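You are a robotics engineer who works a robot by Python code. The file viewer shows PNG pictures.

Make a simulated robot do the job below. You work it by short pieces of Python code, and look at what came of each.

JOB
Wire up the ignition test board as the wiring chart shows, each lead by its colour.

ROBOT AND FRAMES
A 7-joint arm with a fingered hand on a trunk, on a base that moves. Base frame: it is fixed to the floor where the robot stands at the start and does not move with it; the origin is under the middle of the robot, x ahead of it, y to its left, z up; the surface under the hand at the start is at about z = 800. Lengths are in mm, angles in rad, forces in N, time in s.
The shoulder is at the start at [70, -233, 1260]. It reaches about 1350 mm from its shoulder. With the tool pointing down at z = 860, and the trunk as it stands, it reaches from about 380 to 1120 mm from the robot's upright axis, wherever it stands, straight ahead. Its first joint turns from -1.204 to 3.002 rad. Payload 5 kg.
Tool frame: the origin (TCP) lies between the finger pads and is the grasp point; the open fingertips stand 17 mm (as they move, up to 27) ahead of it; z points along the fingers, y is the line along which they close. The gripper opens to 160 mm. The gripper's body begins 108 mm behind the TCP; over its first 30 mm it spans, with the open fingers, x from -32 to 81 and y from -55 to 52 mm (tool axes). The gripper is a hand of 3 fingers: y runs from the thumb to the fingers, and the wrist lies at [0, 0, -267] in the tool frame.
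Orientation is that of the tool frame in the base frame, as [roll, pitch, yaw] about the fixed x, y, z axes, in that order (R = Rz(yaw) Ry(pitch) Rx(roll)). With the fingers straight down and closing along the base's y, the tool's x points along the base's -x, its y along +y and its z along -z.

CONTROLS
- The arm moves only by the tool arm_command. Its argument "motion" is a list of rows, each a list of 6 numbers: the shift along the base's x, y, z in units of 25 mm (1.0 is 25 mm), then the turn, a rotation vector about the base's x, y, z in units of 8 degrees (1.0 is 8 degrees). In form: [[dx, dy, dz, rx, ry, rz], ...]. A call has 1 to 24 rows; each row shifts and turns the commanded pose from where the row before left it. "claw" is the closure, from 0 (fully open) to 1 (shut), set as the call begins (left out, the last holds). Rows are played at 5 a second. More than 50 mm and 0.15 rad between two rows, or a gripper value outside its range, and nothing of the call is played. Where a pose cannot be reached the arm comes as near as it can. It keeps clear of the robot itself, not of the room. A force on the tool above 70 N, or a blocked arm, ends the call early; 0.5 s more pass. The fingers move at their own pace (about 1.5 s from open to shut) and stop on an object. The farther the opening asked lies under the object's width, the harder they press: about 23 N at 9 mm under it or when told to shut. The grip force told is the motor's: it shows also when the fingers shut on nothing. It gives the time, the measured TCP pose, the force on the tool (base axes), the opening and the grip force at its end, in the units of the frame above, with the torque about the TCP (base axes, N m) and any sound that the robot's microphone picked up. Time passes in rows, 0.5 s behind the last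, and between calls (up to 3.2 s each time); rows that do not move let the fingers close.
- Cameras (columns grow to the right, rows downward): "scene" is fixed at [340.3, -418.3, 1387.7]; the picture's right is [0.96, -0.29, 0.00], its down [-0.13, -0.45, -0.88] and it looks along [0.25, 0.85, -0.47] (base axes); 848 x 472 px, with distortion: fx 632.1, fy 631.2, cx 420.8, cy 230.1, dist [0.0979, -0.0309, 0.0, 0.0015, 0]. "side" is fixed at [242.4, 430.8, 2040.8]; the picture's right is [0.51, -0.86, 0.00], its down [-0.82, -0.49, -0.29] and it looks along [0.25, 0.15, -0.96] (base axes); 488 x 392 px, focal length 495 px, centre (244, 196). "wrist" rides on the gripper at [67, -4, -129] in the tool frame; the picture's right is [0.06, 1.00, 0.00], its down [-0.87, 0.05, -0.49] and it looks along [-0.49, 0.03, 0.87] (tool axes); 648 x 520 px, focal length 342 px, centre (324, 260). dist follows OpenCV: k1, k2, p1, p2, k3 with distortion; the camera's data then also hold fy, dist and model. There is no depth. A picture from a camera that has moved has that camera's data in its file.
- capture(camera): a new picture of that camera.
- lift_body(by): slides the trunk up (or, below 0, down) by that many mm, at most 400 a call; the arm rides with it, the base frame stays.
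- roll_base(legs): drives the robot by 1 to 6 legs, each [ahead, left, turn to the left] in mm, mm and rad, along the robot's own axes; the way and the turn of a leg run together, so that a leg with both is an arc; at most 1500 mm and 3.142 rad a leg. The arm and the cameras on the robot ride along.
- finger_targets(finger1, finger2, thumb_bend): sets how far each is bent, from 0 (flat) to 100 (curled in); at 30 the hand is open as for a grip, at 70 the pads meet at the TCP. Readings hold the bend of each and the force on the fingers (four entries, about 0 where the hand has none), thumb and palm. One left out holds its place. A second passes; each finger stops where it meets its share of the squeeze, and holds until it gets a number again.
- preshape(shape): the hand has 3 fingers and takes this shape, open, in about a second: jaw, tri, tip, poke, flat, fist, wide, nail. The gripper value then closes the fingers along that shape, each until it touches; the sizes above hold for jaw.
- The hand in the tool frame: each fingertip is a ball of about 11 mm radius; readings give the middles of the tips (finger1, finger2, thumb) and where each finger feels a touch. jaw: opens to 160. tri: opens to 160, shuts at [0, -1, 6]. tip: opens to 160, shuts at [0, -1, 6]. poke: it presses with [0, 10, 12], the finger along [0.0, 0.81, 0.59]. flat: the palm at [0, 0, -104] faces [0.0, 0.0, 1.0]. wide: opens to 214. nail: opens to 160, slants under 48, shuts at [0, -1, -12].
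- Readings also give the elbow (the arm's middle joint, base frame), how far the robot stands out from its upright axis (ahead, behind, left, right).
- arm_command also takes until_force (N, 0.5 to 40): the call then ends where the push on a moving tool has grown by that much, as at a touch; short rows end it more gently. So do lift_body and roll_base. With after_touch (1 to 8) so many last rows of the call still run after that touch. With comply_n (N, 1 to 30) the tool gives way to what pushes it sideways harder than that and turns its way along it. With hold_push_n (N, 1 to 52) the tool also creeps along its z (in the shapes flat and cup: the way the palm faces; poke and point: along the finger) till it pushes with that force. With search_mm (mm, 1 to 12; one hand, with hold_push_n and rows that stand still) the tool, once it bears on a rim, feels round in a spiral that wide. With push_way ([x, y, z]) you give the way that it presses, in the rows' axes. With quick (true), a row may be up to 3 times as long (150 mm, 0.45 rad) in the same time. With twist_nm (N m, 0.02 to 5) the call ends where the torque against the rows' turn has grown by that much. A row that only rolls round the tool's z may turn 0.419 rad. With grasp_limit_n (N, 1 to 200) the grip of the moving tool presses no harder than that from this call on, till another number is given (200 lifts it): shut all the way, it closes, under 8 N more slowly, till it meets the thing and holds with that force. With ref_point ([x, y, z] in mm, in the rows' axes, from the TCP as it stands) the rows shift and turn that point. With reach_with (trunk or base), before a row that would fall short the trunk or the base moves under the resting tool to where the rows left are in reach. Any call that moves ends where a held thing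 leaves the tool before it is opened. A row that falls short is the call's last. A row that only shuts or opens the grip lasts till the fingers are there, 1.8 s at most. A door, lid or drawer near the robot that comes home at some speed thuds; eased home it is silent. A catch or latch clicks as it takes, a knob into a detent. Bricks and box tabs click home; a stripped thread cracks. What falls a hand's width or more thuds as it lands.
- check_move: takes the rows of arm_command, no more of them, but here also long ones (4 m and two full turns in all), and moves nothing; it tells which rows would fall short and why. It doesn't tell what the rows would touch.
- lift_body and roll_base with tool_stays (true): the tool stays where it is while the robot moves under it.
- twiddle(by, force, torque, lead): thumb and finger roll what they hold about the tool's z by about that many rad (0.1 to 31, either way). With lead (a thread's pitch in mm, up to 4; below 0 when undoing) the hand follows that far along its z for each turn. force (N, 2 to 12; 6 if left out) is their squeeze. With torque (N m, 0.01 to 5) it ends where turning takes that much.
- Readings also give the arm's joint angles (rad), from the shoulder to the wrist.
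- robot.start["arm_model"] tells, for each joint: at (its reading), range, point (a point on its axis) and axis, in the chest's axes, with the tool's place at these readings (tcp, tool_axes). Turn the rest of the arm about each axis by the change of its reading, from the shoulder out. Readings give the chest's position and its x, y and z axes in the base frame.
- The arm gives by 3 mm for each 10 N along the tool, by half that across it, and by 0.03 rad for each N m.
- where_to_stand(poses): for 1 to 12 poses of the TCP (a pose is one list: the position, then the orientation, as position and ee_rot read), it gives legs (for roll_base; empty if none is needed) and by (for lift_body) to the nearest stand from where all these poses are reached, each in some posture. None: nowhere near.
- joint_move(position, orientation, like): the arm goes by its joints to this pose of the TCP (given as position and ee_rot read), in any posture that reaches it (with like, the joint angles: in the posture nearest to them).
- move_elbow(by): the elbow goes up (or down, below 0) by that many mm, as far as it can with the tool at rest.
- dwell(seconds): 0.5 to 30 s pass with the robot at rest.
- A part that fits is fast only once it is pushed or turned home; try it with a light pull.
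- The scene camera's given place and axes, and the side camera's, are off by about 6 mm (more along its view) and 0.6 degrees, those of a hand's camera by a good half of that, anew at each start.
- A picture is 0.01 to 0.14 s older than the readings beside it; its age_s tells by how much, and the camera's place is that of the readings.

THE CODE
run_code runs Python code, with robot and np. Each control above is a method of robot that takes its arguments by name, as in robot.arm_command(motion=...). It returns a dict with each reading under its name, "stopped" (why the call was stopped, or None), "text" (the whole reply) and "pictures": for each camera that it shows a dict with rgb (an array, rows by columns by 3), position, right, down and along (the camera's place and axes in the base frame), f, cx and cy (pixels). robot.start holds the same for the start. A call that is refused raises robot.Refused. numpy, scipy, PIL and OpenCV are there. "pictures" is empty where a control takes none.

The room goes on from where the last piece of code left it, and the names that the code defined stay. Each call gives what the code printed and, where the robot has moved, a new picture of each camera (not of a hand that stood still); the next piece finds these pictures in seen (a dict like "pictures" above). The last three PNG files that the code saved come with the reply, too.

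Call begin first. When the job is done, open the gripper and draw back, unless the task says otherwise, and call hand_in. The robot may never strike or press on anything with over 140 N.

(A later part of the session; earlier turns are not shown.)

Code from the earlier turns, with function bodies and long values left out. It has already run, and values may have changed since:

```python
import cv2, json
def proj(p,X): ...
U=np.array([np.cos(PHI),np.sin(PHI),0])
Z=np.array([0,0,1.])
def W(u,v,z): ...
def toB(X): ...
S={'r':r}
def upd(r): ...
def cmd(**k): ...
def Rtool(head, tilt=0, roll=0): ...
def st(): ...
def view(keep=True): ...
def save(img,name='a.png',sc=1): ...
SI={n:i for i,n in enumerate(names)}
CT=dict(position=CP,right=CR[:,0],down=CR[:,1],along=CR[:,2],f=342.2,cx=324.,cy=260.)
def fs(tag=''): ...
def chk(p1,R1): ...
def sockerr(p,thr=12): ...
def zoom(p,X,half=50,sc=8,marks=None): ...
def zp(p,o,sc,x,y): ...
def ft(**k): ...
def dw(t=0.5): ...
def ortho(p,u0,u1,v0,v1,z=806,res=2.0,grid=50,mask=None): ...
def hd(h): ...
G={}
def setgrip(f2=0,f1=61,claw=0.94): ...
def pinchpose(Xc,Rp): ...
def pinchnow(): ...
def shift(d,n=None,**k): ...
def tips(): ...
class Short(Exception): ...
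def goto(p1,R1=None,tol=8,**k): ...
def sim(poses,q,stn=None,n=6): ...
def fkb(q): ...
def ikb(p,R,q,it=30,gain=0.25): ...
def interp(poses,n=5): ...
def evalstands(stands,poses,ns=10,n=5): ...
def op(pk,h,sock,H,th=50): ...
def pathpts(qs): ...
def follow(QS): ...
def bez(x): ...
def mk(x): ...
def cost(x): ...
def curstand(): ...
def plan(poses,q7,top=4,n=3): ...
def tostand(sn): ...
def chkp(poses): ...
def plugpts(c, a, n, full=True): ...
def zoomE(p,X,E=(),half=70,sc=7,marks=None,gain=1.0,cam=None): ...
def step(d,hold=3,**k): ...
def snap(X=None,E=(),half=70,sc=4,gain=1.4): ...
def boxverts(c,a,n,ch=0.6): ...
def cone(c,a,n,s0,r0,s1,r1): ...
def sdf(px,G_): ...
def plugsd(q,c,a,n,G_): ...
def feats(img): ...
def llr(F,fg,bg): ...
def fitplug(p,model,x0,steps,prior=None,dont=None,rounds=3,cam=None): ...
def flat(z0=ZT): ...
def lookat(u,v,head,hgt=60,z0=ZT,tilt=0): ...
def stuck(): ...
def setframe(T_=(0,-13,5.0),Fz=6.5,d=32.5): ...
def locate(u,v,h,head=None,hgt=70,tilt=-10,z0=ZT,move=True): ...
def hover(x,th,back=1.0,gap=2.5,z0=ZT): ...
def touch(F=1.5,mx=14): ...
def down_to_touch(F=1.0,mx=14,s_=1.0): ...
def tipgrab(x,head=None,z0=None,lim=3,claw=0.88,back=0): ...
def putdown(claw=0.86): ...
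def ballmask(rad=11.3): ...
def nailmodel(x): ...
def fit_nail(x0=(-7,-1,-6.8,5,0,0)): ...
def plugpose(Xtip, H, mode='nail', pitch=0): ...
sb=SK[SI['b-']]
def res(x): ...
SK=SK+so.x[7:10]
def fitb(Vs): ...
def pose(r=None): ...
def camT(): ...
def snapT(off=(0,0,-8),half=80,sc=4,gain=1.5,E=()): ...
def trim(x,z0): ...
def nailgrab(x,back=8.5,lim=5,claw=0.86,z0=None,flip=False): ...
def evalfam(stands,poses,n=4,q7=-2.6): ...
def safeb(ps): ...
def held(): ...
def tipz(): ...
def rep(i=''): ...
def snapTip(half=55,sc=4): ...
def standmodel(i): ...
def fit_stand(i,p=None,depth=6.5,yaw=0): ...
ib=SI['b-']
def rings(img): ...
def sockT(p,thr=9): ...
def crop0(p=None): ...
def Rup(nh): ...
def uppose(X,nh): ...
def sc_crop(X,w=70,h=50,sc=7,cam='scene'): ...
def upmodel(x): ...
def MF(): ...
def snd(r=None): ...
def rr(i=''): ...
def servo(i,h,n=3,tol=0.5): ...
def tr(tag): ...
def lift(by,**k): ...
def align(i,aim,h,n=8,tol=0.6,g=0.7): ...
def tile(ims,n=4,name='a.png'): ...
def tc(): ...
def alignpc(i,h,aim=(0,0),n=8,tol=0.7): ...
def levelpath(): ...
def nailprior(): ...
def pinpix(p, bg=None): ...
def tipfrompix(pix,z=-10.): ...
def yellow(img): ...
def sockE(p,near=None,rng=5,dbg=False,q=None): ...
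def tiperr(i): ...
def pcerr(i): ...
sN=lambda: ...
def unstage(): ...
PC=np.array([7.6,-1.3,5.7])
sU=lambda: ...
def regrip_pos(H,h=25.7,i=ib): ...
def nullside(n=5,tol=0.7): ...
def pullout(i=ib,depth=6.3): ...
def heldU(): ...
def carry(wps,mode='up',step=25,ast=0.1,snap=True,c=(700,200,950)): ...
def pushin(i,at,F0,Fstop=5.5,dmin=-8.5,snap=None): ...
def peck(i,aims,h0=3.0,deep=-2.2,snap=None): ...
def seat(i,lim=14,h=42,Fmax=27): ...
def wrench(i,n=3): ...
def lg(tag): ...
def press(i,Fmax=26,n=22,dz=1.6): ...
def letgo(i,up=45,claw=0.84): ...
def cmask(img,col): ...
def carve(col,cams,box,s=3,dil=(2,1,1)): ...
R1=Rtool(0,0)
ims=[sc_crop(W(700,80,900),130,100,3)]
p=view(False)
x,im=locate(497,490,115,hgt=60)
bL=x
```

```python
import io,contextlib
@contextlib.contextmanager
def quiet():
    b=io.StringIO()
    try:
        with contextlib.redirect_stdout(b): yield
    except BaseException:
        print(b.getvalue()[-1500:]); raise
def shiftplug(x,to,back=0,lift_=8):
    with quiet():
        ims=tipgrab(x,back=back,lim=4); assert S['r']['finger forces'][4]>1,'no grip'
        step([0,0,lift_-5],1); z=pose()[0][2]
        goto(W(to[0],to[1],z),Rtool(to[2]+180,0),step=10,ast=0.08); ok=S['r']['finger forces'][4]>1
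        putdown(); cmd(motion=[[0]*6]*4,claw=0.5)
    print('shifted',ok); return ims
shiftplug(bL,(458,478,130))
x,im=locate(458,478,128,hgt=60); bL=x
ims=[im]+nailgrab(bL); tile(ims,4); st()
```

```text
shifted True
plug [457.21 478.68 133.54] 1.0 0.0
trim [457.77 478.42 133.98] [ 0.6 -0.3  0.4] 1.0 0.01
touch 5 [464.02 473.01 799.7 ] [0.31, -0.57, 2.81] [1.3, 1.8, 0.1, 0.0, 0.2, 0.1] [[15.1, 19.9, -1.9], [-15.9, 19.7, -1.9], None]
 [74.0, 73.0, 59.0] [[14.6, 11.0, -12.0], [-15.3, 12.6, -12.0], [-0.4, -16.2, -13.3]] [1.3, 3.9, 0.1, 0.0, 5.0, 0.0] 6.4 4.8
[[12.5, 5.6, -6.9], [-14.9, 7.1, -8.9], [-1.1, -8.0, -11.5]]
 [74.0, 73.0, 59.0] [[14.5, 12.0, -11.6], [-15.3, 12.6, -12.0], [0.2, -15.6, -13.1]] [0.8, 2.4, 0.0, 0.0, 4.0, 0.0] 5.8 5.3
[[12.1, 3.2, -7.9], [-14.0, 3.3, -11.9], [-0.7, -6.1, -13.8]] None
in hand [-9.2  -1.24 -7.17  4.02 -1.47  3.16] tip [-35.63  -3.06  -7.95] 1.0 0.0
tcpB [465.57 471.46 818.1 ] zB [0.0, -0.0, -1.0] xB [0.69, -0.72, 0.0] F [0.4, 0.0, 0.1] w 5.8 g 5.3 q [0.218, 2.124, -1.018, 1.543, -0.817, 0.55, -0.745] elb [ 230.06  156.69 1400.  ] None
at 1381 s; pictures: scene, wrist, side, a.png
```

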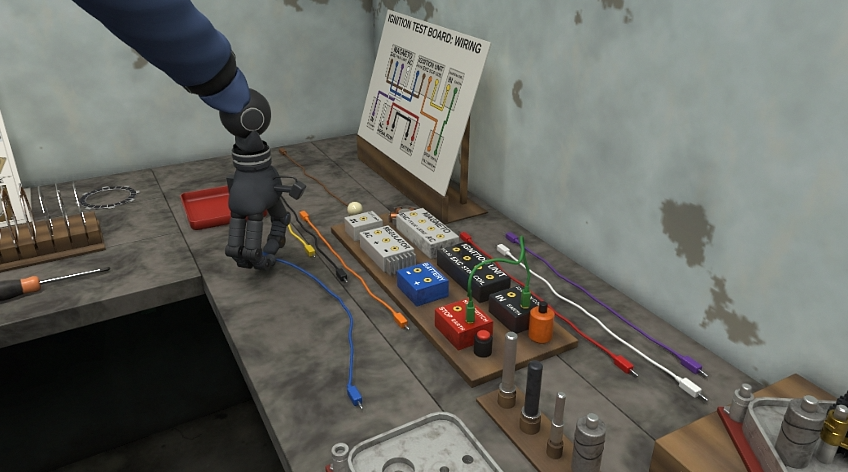

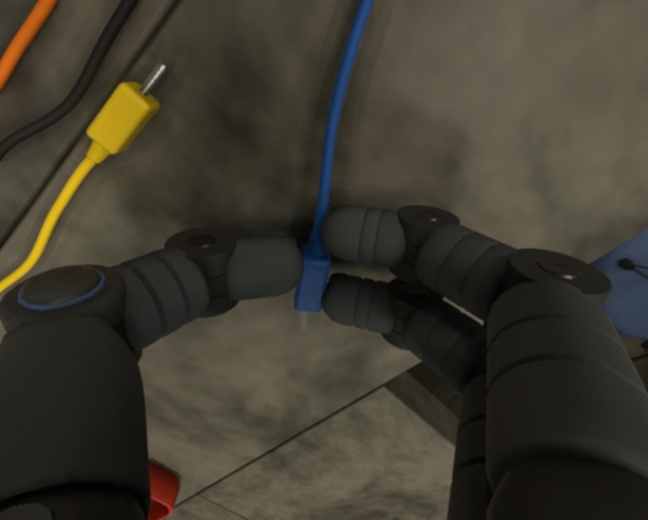

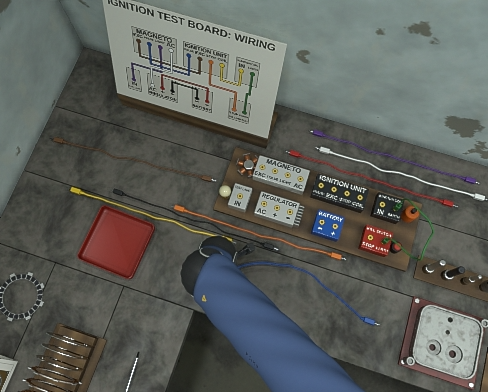

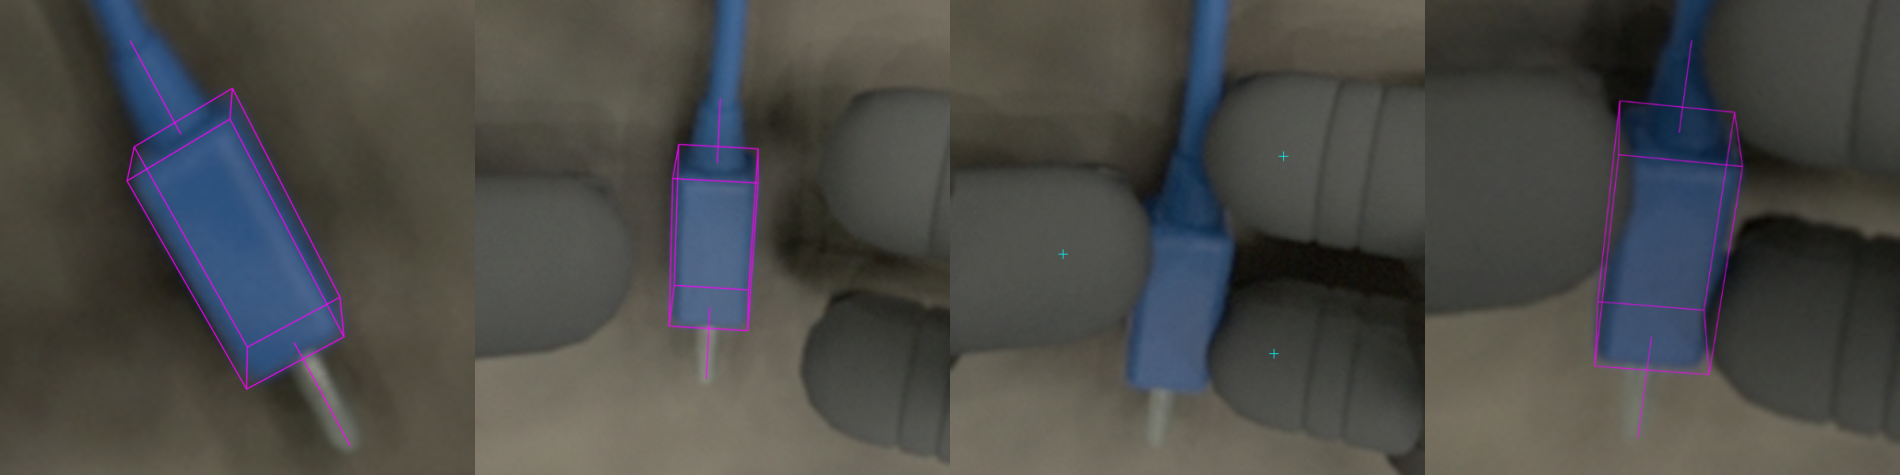

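```python
def npose(u,v,z,H,t):
    R=Rtool(H,t) if t<90 else plugpose(sb,H)[1]
    return W(u,v,z)-R@G['tip'],R
def ncarry(wps,snap=True,c=(600,280,900),step=25):
    P=[npose(*w) for w in wps]; assert chkp(P); ims=[]
    for p_,R_ in P:
        with quiet(): goto(p_,R_,step=step,ast=0.1)
        assert held(),'lost'
        if snap: ims.append(sc_crop(W(*c),150,120,2))
    return ims
nailprior()
ims=ncarry([(460,475,880,-46,0),(490,460,920,0,0),(530,450,930,0,45),(570,420,920,0,90),(615,320,890,0,90),(631,260,859,0,90)])
dw(0.5); pix,im=pinpix(view(False)); print(pix); 
if pix is not None: print(tipfrompix(pix))
tile(ims,3); tile([cv2.resize(im,(400,530)),cv2.resize(snapT((-30,0,-7),60,7),(400,530))],2,'b.png')
```

```text
None
at 1392 s; pictures: scene, wrist, side, a.png, b.png
```

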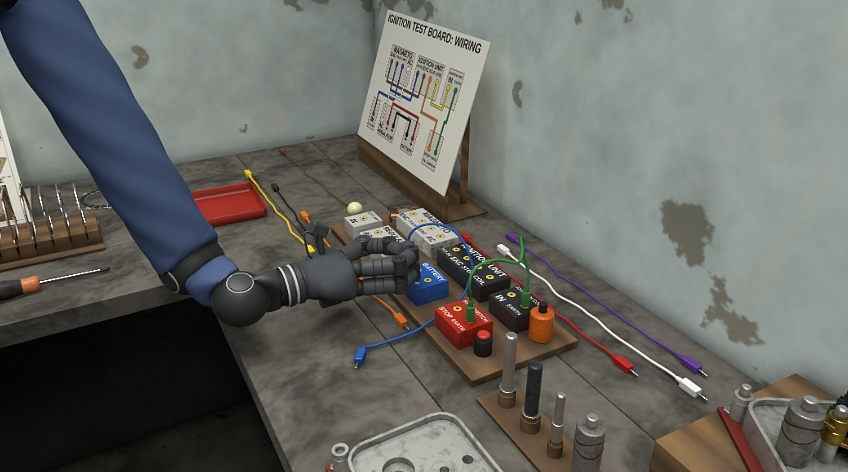

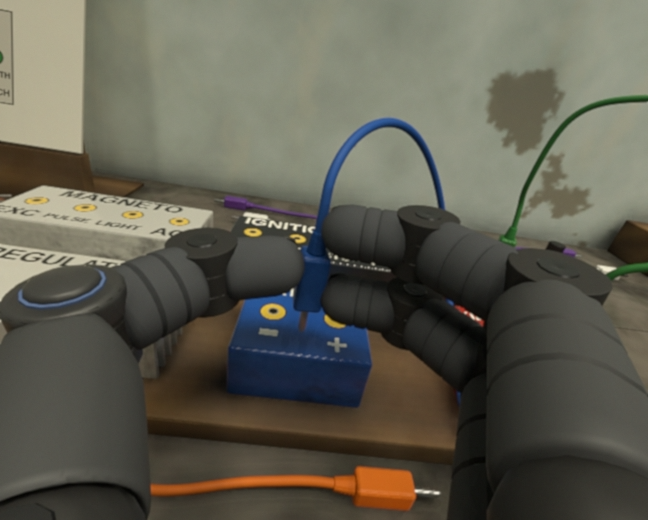

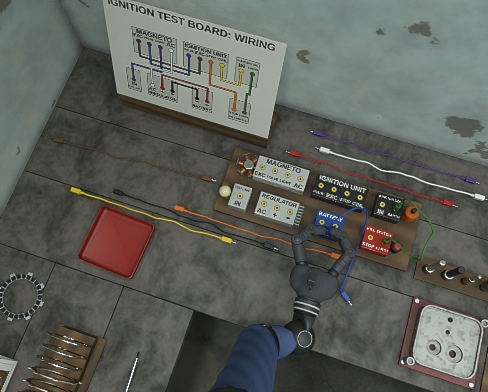

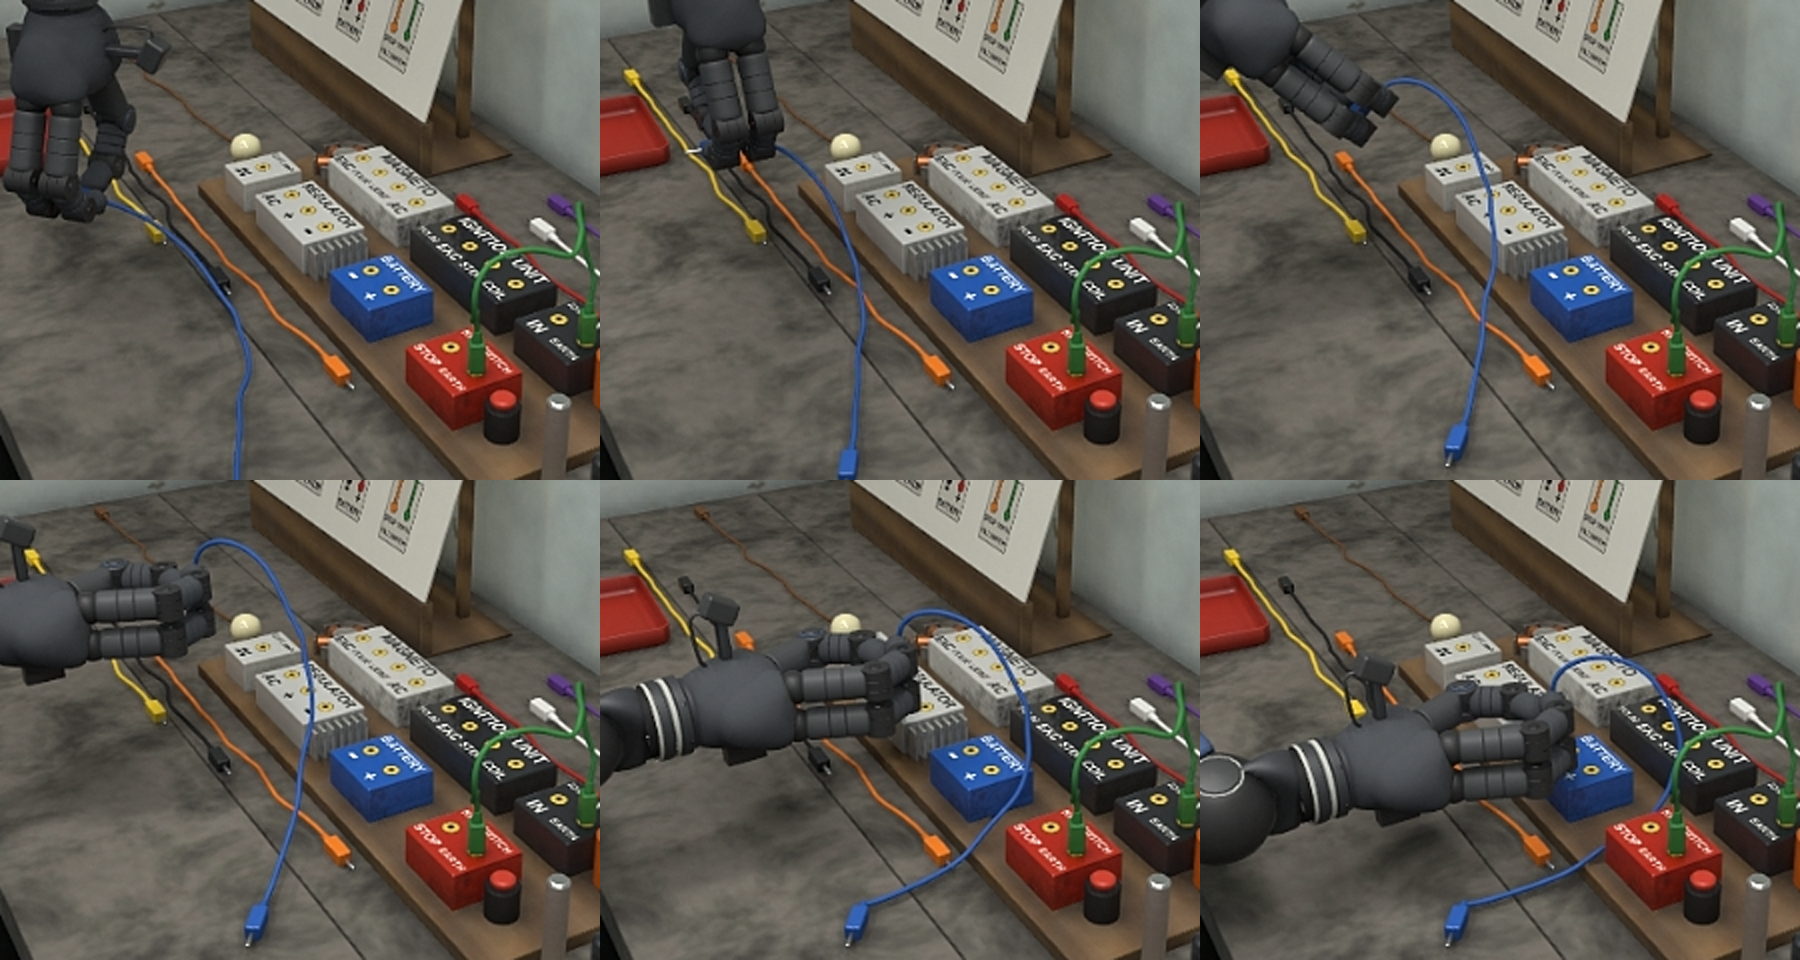

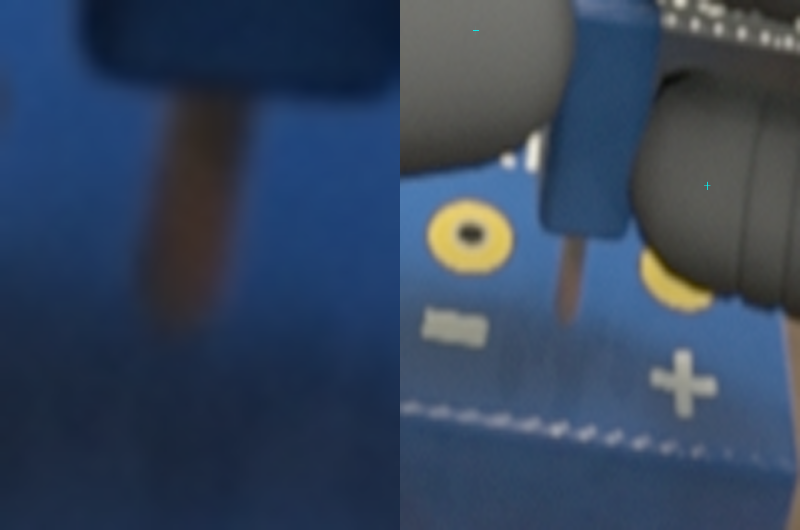

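```python
def pinpix(p):
    c0=proj(CT,np.array([-33.5,-3.5,-10.]))[0];x0,y0=int(c0[0])-18,int(c0[1])-30
    a=p['rgb'][y0:y0+52,x0:x0+37].astype(float);a=cv2.resize(a,None,fx=4,fy=4,interpolation=cv2.INTER_CUBIC)
    s=(a[...,2]-a[...,0])/(a.sum(2)+20);sb_=np.median(s[120:]);m=(s<sb_*0.55).astype(np.uint8)
    m=cv2.morphologyEx(m,cv2.MORPH_OPEN,np.ones((7,7),np.uint8))
    im=np.uint8(np.clip(255*(np.clip(a,0,255)/255)**0.7,0,255));im=cv2.resize(im,None,fx=3,fy=3,interpolation=cv2.INTER_CUBIC)
    n,lab,stt,cen=cv2.connectedComponentsWithStats(m);best=None
    for j in range(1,n):
        if stt[j,4]>700 and stt[j,3]>45 and stt[j,1]<75:
            ys,xs=np.nonzero(lab==j);yb=ys.max();xb=xs[ys>yb-30].mean();wd=(ys==yb-25).sum();sc=abs(xb-74)+abs(yb-130)*0.5
            if 16<wd<48 and (best is None or sc<best[0]): best=(sc,xb,yb,j,wd)
    if best is None: return None,None,im
    _,xb,yb,j,wd=best;ys,xs=np.nonzero(lab==j);xb=xs[(ys>yb-22)].mean()
    yt=yb-25
    while yt>0 and 0.45*wd<(ys==yt).sum()<2.0*wd: yt-=1
    pix=np.array([x0+(xb+.5)/4-.5,y0+(yb+1)/4-.5-3.7])
    cv2.circle(im,tuple((((pix-[x0,y0])+.5)*12).astype(int).tolist()),45,(255,0,255),1);cv2.line(im,(0,yt*3),(443,yt*3),(255,0,255),1)
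    return pix,(yb-yt)/4,im
def findpin():
    dw(0.5); pix,L,im=pinpix(view(False)); assert pix is not None,'no pin'
    pitch=float(np.clip((L-19.5)*2.3,-8,15)); G['pitch']=pitch
    print('pin',pix,L,'pitch',pitch,tipfrompix(pix,-7.5-0.46*pitch)); return im
im=findpin()
goto(*plugpose(sb+Z*12-U*8,0),step=15); goto(*plugpose(sb+Z*7,0),step=15)
ok,ims,F0,at=peck(ib,[(1,0),(3,0),(-1,0)],snap=sN); print(ok,at); fs()
tile([cv2.resize(im,(450,450))]+ims)
```

```text
pin [301.34 327.55] 20.25 pitch 1.7249999999999999 [-36.46  -4.6   -8.29]
aim (1, 0) at [ 0.7 -0.4  2.3]: [ 0.5 -1.   0.9] F0.3 [ 1.3 -0.  -0.1] F0.1 [ 0.6  0.6 -0.5] F-0.0 [-0.2  0.6 -1.6] F0.2 [ 1.7 -0.2 -3.8] F0.2
True [ 1.65 -0.2 ]
 [74.0, 73.0, 59.0] [[14.5, 12.0, -11.6], [-15.3, 12.6, -12.0], [0.2, -15.6, -13.1]] [0.7, 2.3, 0.1, 0.0, 3.9, 0.2] 5.7 4.8
at 1400 s; pictures: scene, wrist, side, a.png
```

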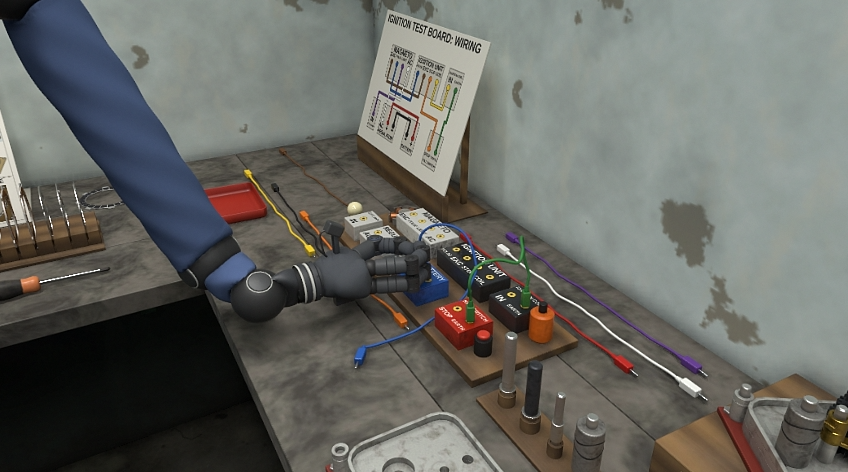

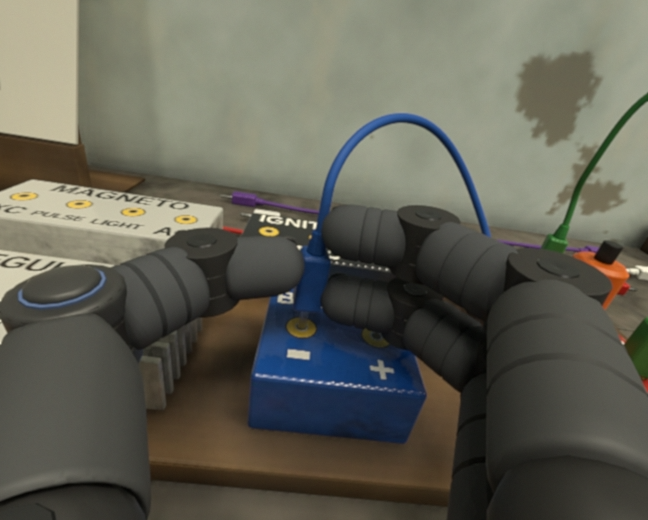

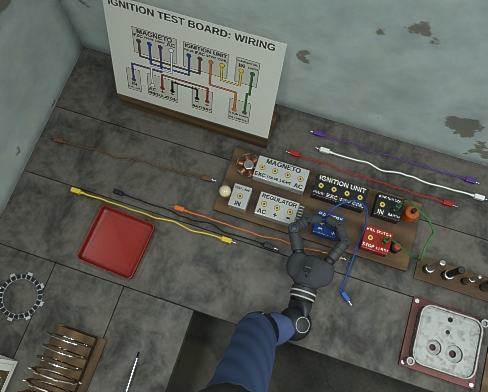

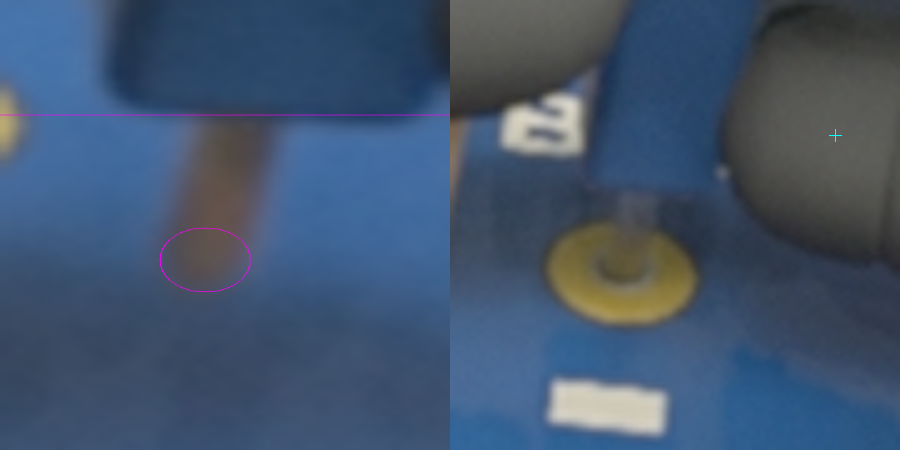

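```python
def stagepush(F0,i=ib):
    cmd(motion=[[0]*6]*4,claw=1.0,grasp_limit_n=10); back=0.3*max(G['pitch'],0); log=[]
    for k in range(11):
        b=min(back,1.3) if k>=1 else 0; back-=b
        step(-U*b-Z*1.1,3); stp=S['r']['stopped']; d,p=tiperr(i); F=MF()-F0
        log.append('%s F%s %s'%(toB(d).round(1),F.round(1),stp or ''))
        if (F[2]>5 and d[2]<-7.5 and back<=0) or F[2]>9 or d[2]<-12 or stp: break
    print('\n'.join(log)); return sN()
def unstage(H=-20):
    step(U*0.5+Z*1.5,2)
    cmd(motion=[[0]*6]*6,claw=0.84)
    step(-U*12+Z*2,0); shift(-U*45+Z*10,n=3); im0=sc_crop(sb+Z*15,60,50,7); shift(-U*10+Z*60,n=3)
    with quiet():
        goto(W(600,277,1000),Rtool(0,45),step=30); goto(W(640,270,1000),Rtool(H,0),step=30)
        upd(robot.preshape(shape='tip')); cmd(motion=[[0]*6]*4,claw=0.55)
        goto(sb+Z*110-hd(H)*15,Rtool(H,0))
    return im0
im1=stagepush(F0); im0=unstage()
x,im=fit_stand(ib,depth=6,yaw=0); tile([im,im0,im1]); st()
```

```text
[ 0.7  0.  -4.2] F[-0.  -0.   1.5] 
[ 0.3  0.  -5.6] F[ 0.8 -0.   3.3] 
[ 0.5  0.4 -5.5] F[-0.7 -0.8  3.2] 
[ 1.3  0.5 -7.4] F[-0.9 -0.8  2.9] 
[ 1.   0.4 -7.9] F[-0.1 -0.5  2.8] 
[ 0.4  0.5 -8.3] F[-0.3 -0.1  3.6] 
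[ 0.4  0.4 -8.6] F[-0.1  0.   5.6] 
[  0.27   0.26  22.92 -32.58  -2.79   1.74] 0.97 0.16
[-0.13 -0.68 21.59 -7.5  -4.32  4.84] 0.92 0.22
[ 0.24  0.24 23.17 57.26 -2.61  1.41] 0.98 0.17
tcpB [645.36 283.55 956.1 ] zB [0.0, 0.01, -1.0] xB [0.94, -0.34, -0.0] F [0.6, 0.6, -0.3] w 72.1 g 0.0 q [-0.014, 2.271, -1.55, 1.239, 0.009, 1.021, -1.028] elb [ 180.99  188.88 1464.3 ] None
at 1423 s; pictures: scene, wrist, side, a.png
```

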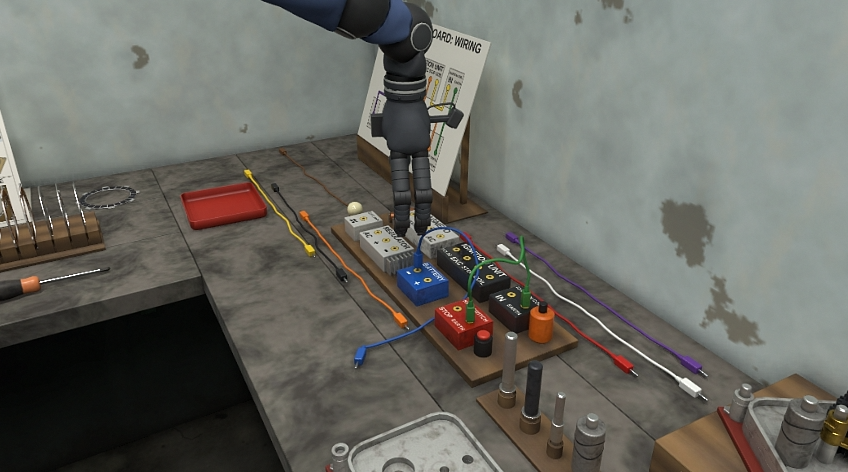

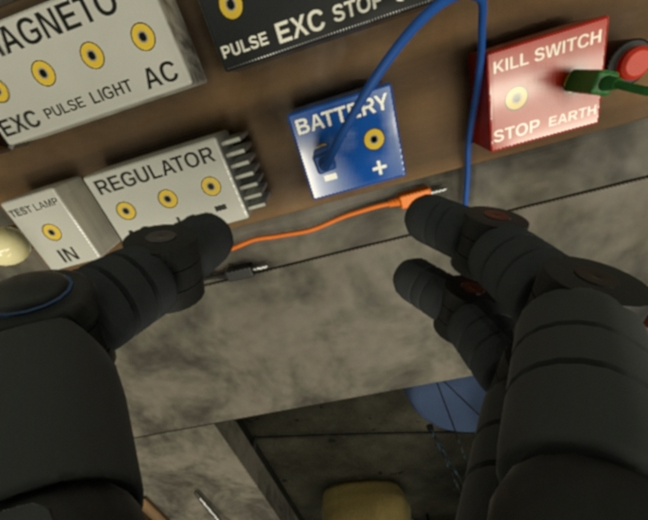

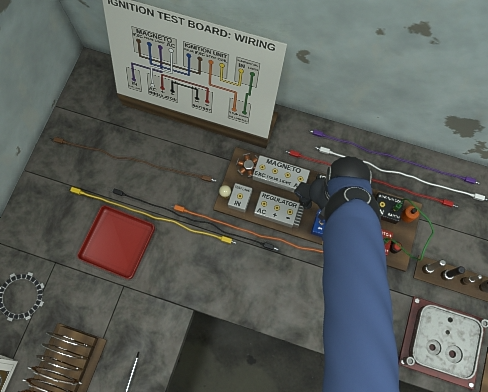

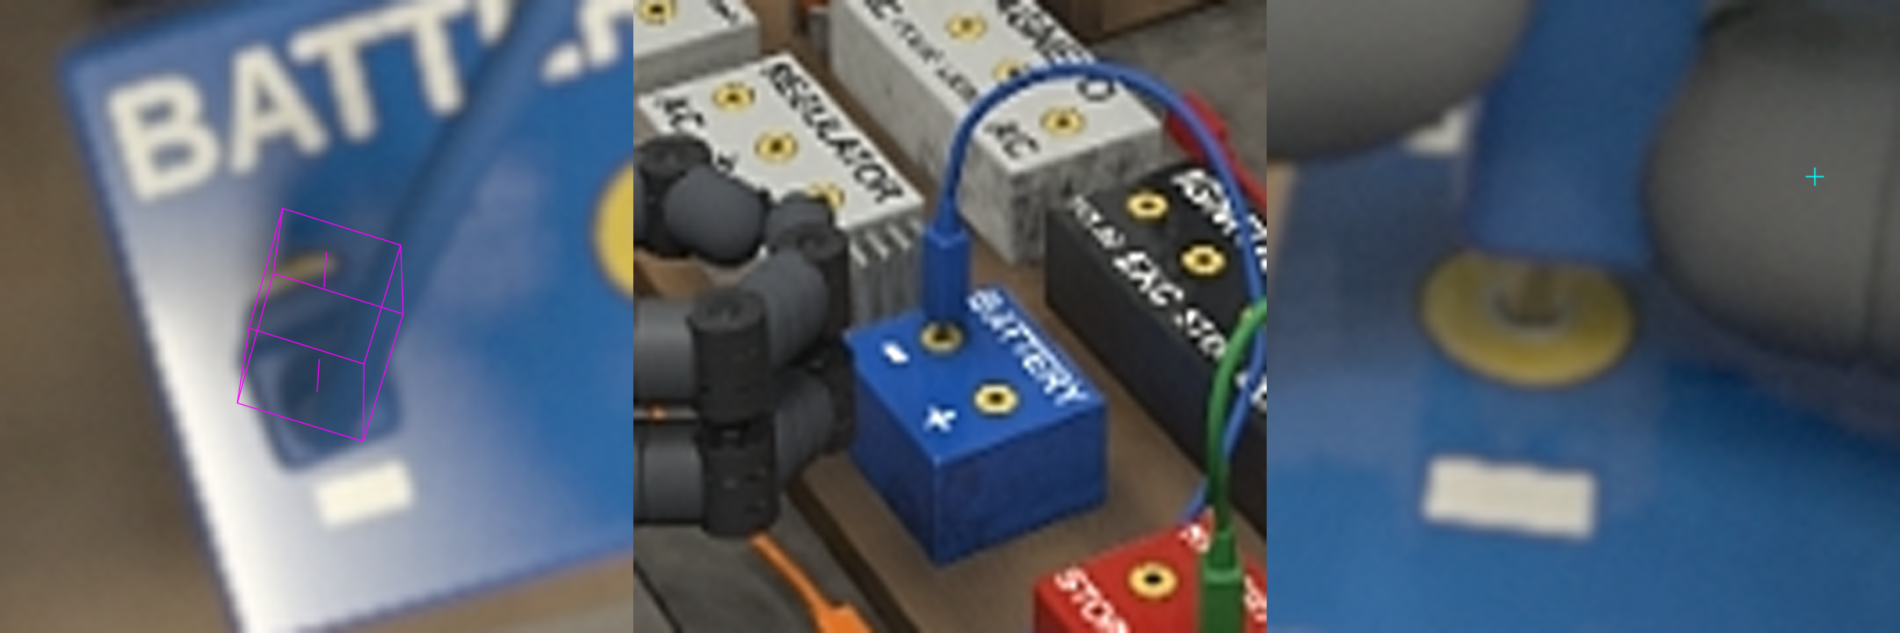

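```python
nailprior()
lev=[npose(560,300,920,0,45),npose(600,280,900,0,90),npose(661,277,840,0,90)]
ups=lambda L:[(SK[SI[n]]+Z*h,Rtool(H,0)) for n,H,h in L]
stands=[(u,v,h,z) for u in (-480,-420,-360,-300,-240) for v in (-60,0,60) for h in (85,100,115) for z in (1080,1130,1200,1270)]
M1,_=evalfam(stands,lev,3,-1.0)
M2,Q2=evalfam(stands,ups([('b-',-30,25),('mEXC',-30,25),('cIN',-30,25),('kSTOP',-30,150)]),3,-1.2)
o=np.argsort(-np.minimum(M1,M2))[:8]
print('both',[(stands[i],round(M1[i],2),round(M2[i],2)) for i in o])
o=np.argsort(-M2)[:10]; print('up',[(stands[i],round(M2[i],2)) for i in o])
i=stands.index((-480,0,100,1130)); print(M1[i],M2[i])
for s_ in [(-300,0,100,1130),(-300,0,100,1200),(-360,0,100,1130)]: i=stands.index(s_); print(s_,M1[i],M2[i])
```

```text
both [((-480, 60, 85, 1080), np.float64(0.3), np.float64(0.22)), ((-480, 60, 100, 1200), np.float64(0.21), np.float64(0.24)), ((-480, 60, 100, 1270), np.float64(0.21), np.float64(0.18)), ((-480, 60, 85, 1130), np.float64(0.24), np.float64(0.15)), ((-480, 60, 100, 1130), np.float64(0.11), np.float64(0.25)), ((-420, -60, 100, 1080), np.float64(0.1), np.float64(0.16)), ((-420, 60, 100, 1130), np.float64(0.07), np.float64(0.14)), ((-420, -60, 85, 1080), np.float64(0.06), np.float64(0.15))]
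up [((-240, -60, 85, 1270), np.float64(0.3)), ((-420, 0, 100, 1270), np.float64(0.3)), ((-360, 60, 85, 1270), np.float64(0.3)), ((-420, 60, 100, 1270), np.float64(0.29)), ((-300, 0, 85, 1270), np.float64(0.29)), ((-420, 60, 85, 1200), np.float64(0.29)), ((-300, -60, 85, 1200), np.float64(0.27)), ((-360, 0, 85, 1200), np.float64(0.26)), ((-420, -60, 100, 1200), np.float64(0.26)), ((-480, 60, 100, 1130), np.float64(0.25))]
0.17367707975281865 0.049118230914666994
(-300, 0, 100, 1130) -1.0 -1.0
(-300, 0, 100, 1200) -1.0 0.05906572482303751
(-360, 0, 100, 1130) -1.0 0.07143418730623585
at 1423 s; pictures: none, as the robot has not moved
```

```python
stands=[(u,v,h,z) for u in (-490,-470,-450) for v in (30,55) for h in (80,86,92,98) for z in (1060,1100,1150,1200)]
M1,_=evalfam(stands,lev,3,-1.0)
M2,Q2=evalfam(stands,ups([('b-',-30,25),('mEXC',-30,25),('cIN',-30,25),('kSTOP',-30,150)]),3,-1.2)
M3,_=evalfam(stands,[(W(470,180,800),Rtool(20,0)),(W(480,480,800),Rtool(-40,0)),(W(560,400,1000),Rtool(0,0))],3,-1.6)
M=np.minimum(np.minimum(M1,M2),M3);o=np.argsort(-M)[:6]
print([(stands[i],round(float(M1[i]),2),round(float(M2[i]),2),round(float(M3[i]),2)) for i in o])
STA=stands[o[0]]
goto(pose()[0]+Z*50); tostand(STA); st()
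```

```text
[((-470, 55, 86, 1100), 0.24, 0.24, 0.23), ((-470, 55, 92, 1150), 0.23, 0.27, 0.25), ((-470, 55, 98, 1200), 0.22, 0.29, 0.26), ((-470, 30, 92, 1150), 0.21, 0.26, 0.27), ((-470, 30, 98, 1200), 0.2, 0.25, 0.28), ((-470, 30, 92, 1100), 0.24, 0.23, 0.2)]
pose error (np.float64(5.5686623169303315), np.float64(0.0))
stand [-472.   56.   86. 1102.] drift [3.3 0.3] [-0.234, 2.417, -1.232, 1.293, 0.03, 1.089, -1.009]
tcpB [ 647.86  282.8  1005.3 ] zB [-0.0, 0.01, -1.0] xB [0.94, -0.34, -0.01] F [-0.4, -0.5, -0.7] w 72.1 g 0.1 q [-0.234, 2.417, -1.232, 1.293, 0.03, 1.089, -1.009] elb [ 171.58  187.04 1486.6 ] None
at 1430 s; pictures: scene, wrist, side
```

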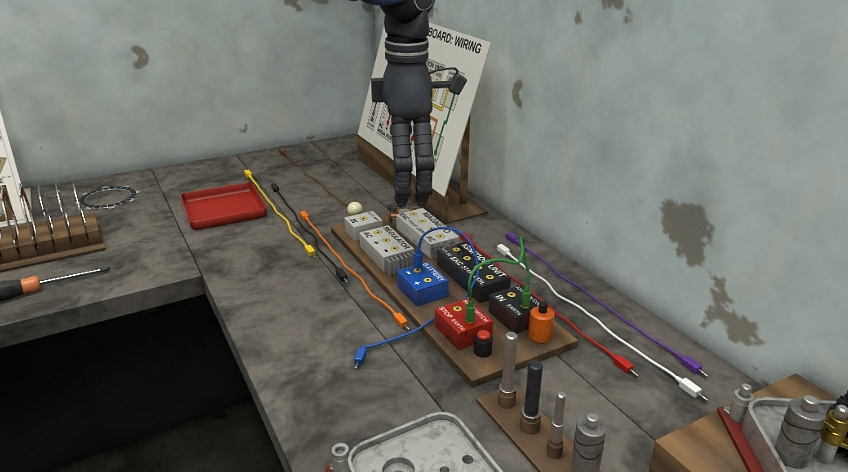

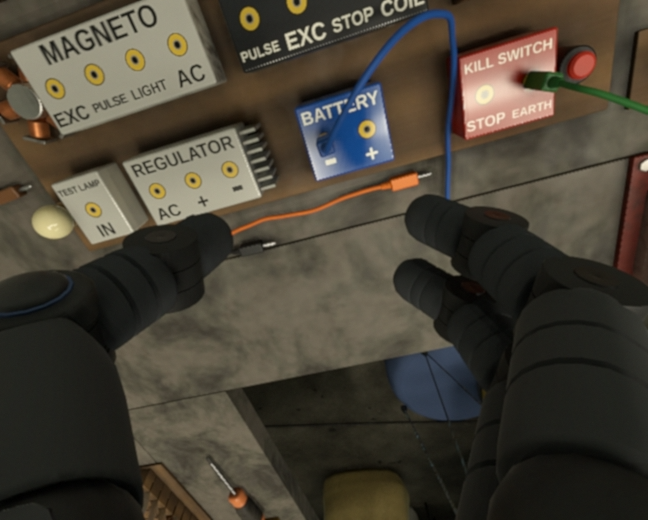

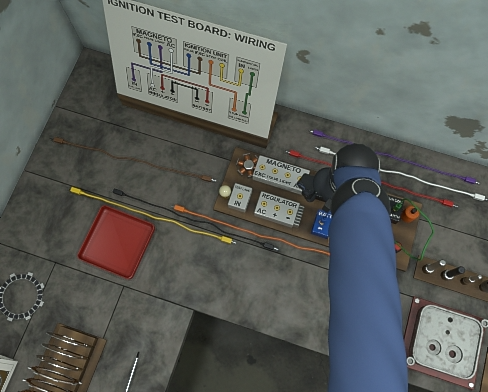

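```python
e,s_,nn=sockE(view(False),None,rng=9); print(toB(e),s_,nn)
def regrip(H,i=ib,h=25.7):
    with quiet(): ims=regrip_pos(H,h,i)
    cmd(motion=[[0]*6]*10,claw=1.0,grasp_limit_n=12); fs('pinch'); print(MF(),S['r'].get('touch')); ims.append(sU())
    assert heldU(),'no pinch'
    return ims
def pullout(i=ib,depth=7.8):
    nullside()
    d=pcerr(i); tp,tR=pose(); G['tip']=PC-tR.T@(d+Z*depth); G['a']=tR.T@-Z; print('tip',G['tip'])
    ims=[sU()];log=[]
    for k in range(10):
        step([0,0,1.8],2); stp=S['r']['stopped']; d=pcerr(i); log.append('%.1f F%.1f %s'%(d[2],MF()[2],stp or ''))
        if d[2]>G['tip'][2]-PC[2]+3 or MF()[2]<-12: break
    print(log); ims.append(sU()); fs('out'); assert heldU()
    return ims
if np.linalg.norm(e)<4:
    ims=regrip(-30); ims+=pullout(); tile(ims,5)
```

```text
[ 0.06 -1.14  0.  ] 2.509791081749739 [('mEXC', 0.48), ('mPULSE', 0.46), ('mLIGHT', 0.5), ('mAC', 0.52), ('iPULSE', 0.05), ('lamp', 0.33), ('rAC', 0.41), ('r+', 0.44), ('r-', 0.48), ('b+', 0.6), ('kE', 0.17)]
pinch [69.0, 73.0, 69.0] [[15.0, 12.9, 6.9], [-14.9, 2.8, 2.8], [-0.5, -12.2, 4.5]] [6.7, 0.0, 0.1, 0.1, 8.6, 0.1] 2.7 12.3
[0.06 1.04 0.12] [[9.8, 6.8, 5.9], None, [5.1, -5.1, 5.2]]
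side 1 [-0.19 -0.29  0.19]
tip [ 8.5   0.2  40.08]
['28.2 F-2.5 ', '29.9 F0.8 ', '30.1 F0.1 ', '32.9 F-0.1 ', '34.9 F-0.3 ', '36.9 F0.1 ', '38.3 F-0.6 ']
out [69.0, 73.0, 70.0] [[15.0, 12.9, 6.9], [-14.8, 2.7, 3.5], [-0.3, -11.9, 5.6]] [8.1, 0.0, 0.0, 0.0, 8.5, 0.0] 0.3 10.3
at 1450 s; pictures: scene, wrist, side, a.png
```

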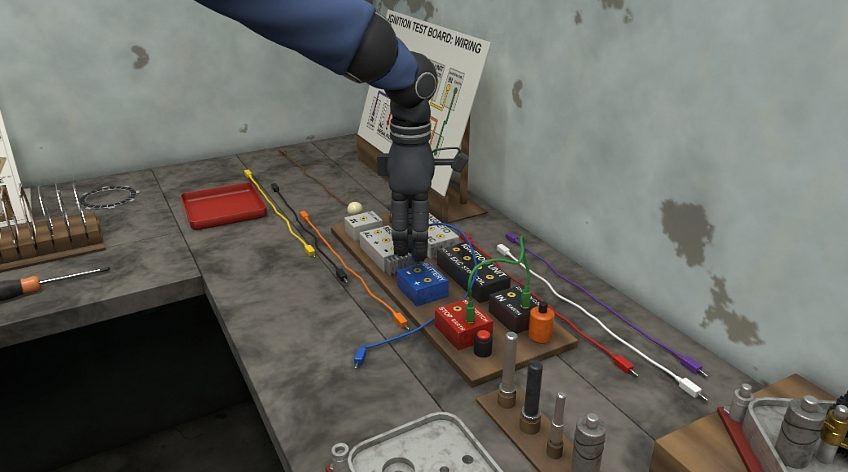

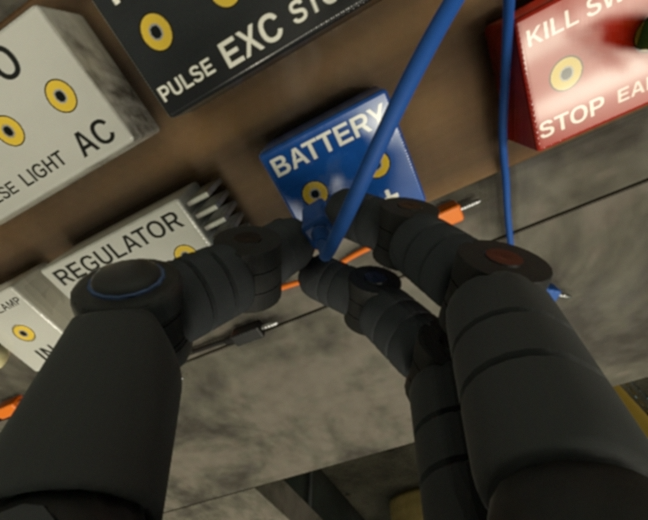

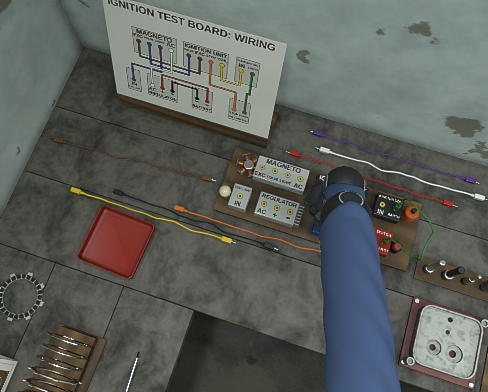

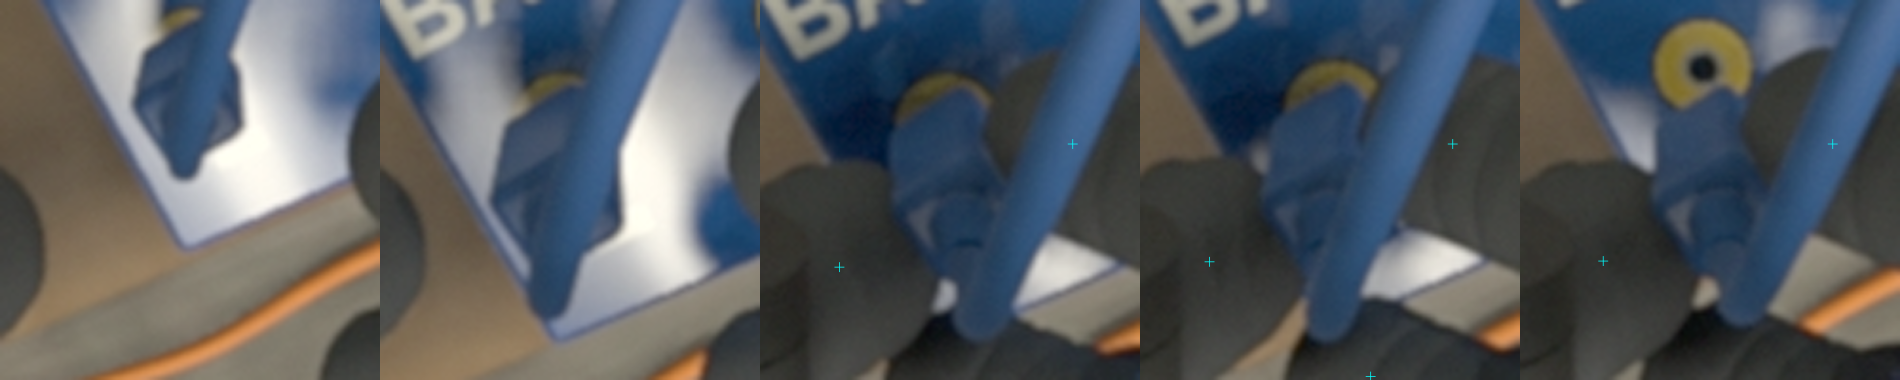

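```python
AIMS=[(0,0),(1.8,0),(-1.8,0),(0,1.8),(0,-1.8),(2.2,2.2),(-2.2,-2.2),(2.2,-2.2),(-2.2,2.2)]
def insert(i,H,aims=AIMS):
    b=toB(SK[i]); carry([(b[0],b[1],b[2]+22,H),(b[0],b[1],b[2]+8,H)],snap=False,step=12)
    ok,ims,F0,at=peck(i,aims,snap=sU); print(ok,at)
    if ok:
        im2,d=pushin(i,(0.3*at[0],0.3*at[1]),F0,Fstop=4.5); ims.append(sU())
    return ok,ims
it=SI['iPULSE']
with quiet(): carry([(665,277,890,-30),(753,304,895,-45)],snap=False)
ok,ims=insert(it,-45); tile(ims+[cv2.resize(sc_crop(SK[it]+Z*30,60,60,6),(500,500))])
```

```text
aim (0, 0) at [ 0.2 -0.   2.4]: [-0.3 -0.6  1.2] F0.2 [-0.2 -0.3  1.2] F-0.2 [ 0.1  0.2 -0.4] F-0.1 [-0.6  0.8 -1.3] F-0.1 [-0.2  0.3 -3.2] F0.1
True [-0.16  0.34]
[ 0.4  0.1 -2.4] F[ 0.3 -0.1  0.5] 
[ 0.5  0.1 -2.8] F[ 0.1 -0.9  1.9] 
[ 0.6  0.5 -3.5] F[-0.6 -1.3  2.2] 
[ 0.1  0.1 -5.6] F[-0.8 -0.9  1.6] 
[-0.3  0.6 -7.1] F[-0.7 -1.4  2.2] 
[-0.2  0.6 -7.4] F[-0.4 -1.7  2.4] 
[-0.5  0.2 -8.4] F[-0.2 -1.   3.2] 
[-0.1  0.3 -9.1] F[-0.4 -1.   2.8]
at 1469 s; pictures: scene, wrist, side, a.png
```

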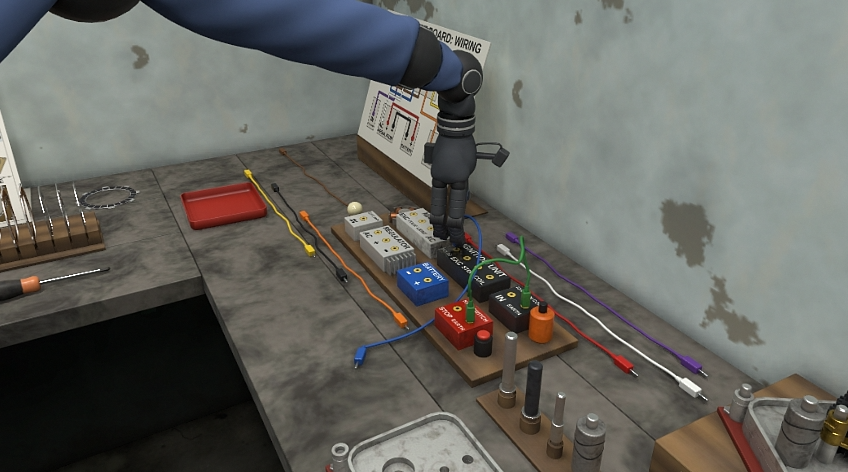

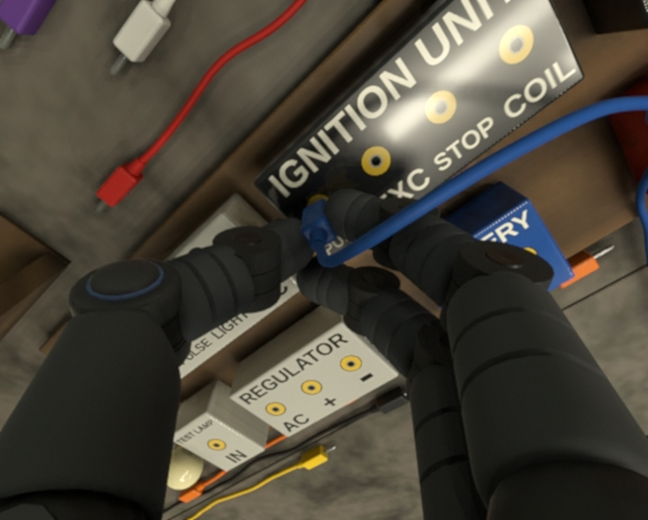

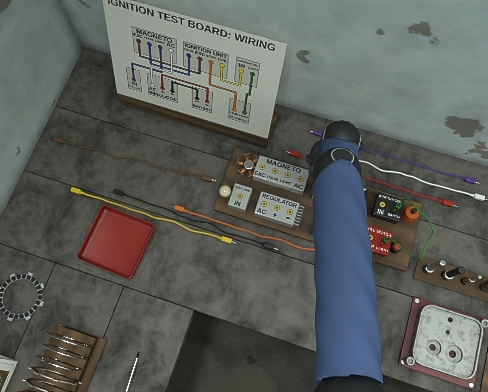

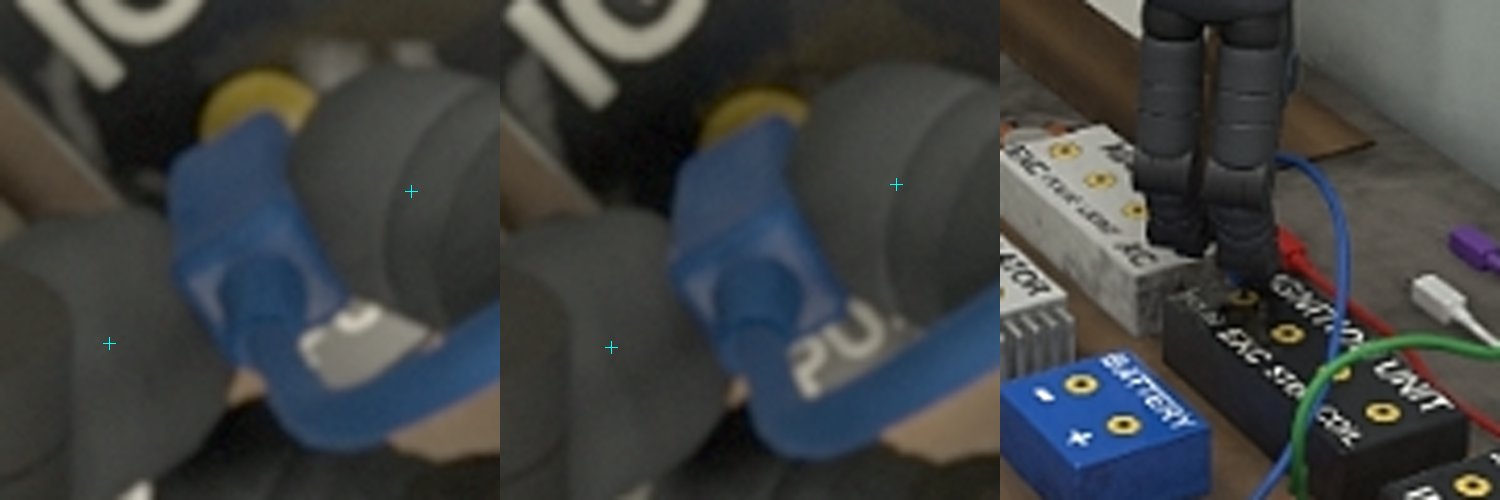

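```python
def seat(i,h=42):
    step([0,0,1.0],1); cmd(motion=[[0]*6]*5,claw=0.87)
    d=pcerr(i); step([0,0,h-d[2]],1); d=alignpc(i,h,n=5,tol=0.8); ims=[sU()]
    cmd(motion=[[0]*6]*8,claw=1.0,grasp_limit_n=10); fs('shut'); ims.append(sU())
    got=press(i); ims.append(sU()); return got,ims
got,ims=seat(it); print(got)
if got: letgo(it,60)
tile(ims+[cv2.resize(sc_crop(SK[it]+Z*20,40,40,9),(500,500))])
```

```text
shut [70.0, 72.0, 70.0] [[15.3, 9.8, 7.0], [-15.1, 3.7, 5.0], [-0.3, -8.6, 5.3]] [4.6, 0.1, 0.1, 0.0, 6.8, 0.0] 0.0 10.5
0 [ 0.4  0.8 42.2] [0.1 0.2 2.6] [-17.  -4. -22.] 5.8 7.7  []
1 [ 0.8  0.5 42.3] [-0.2  0.1  3.6] [-45. -24.  11.] 6.0 8.4  []
2 [ 0.4  1.2 41.8] [ 0.1 -0.7  4.7] [-11. -26. -16.] 6.8 8.8  []
3 [-0.1  2.  40.2] [-0.2 -0.8  6.2] [44. -3.  1.] 7.3 9.2  []
4 [-0.2  0.4 39.4] [-0.2 -0.5  8.3] [-27.   1. -21.] 7.9 10.1  []
5 [ 0.2  1.4 38.8] [-0.2 -0.9  9.5] [-6. -2.  7.] 8.8 10.2  []
6 [-0.1  1.6 34.5] [-0.3 -0.8  7.3] [ -1. -26.   2.] 8.2 10.0  ['heard: snap']
True
last [ 0.1  1.7 33.9] [ 0.3 -1.  10.1] []
off [-1.4  0.1  0.3] []
at 1493 s; pictures: scene, wrist, side, a.png
```

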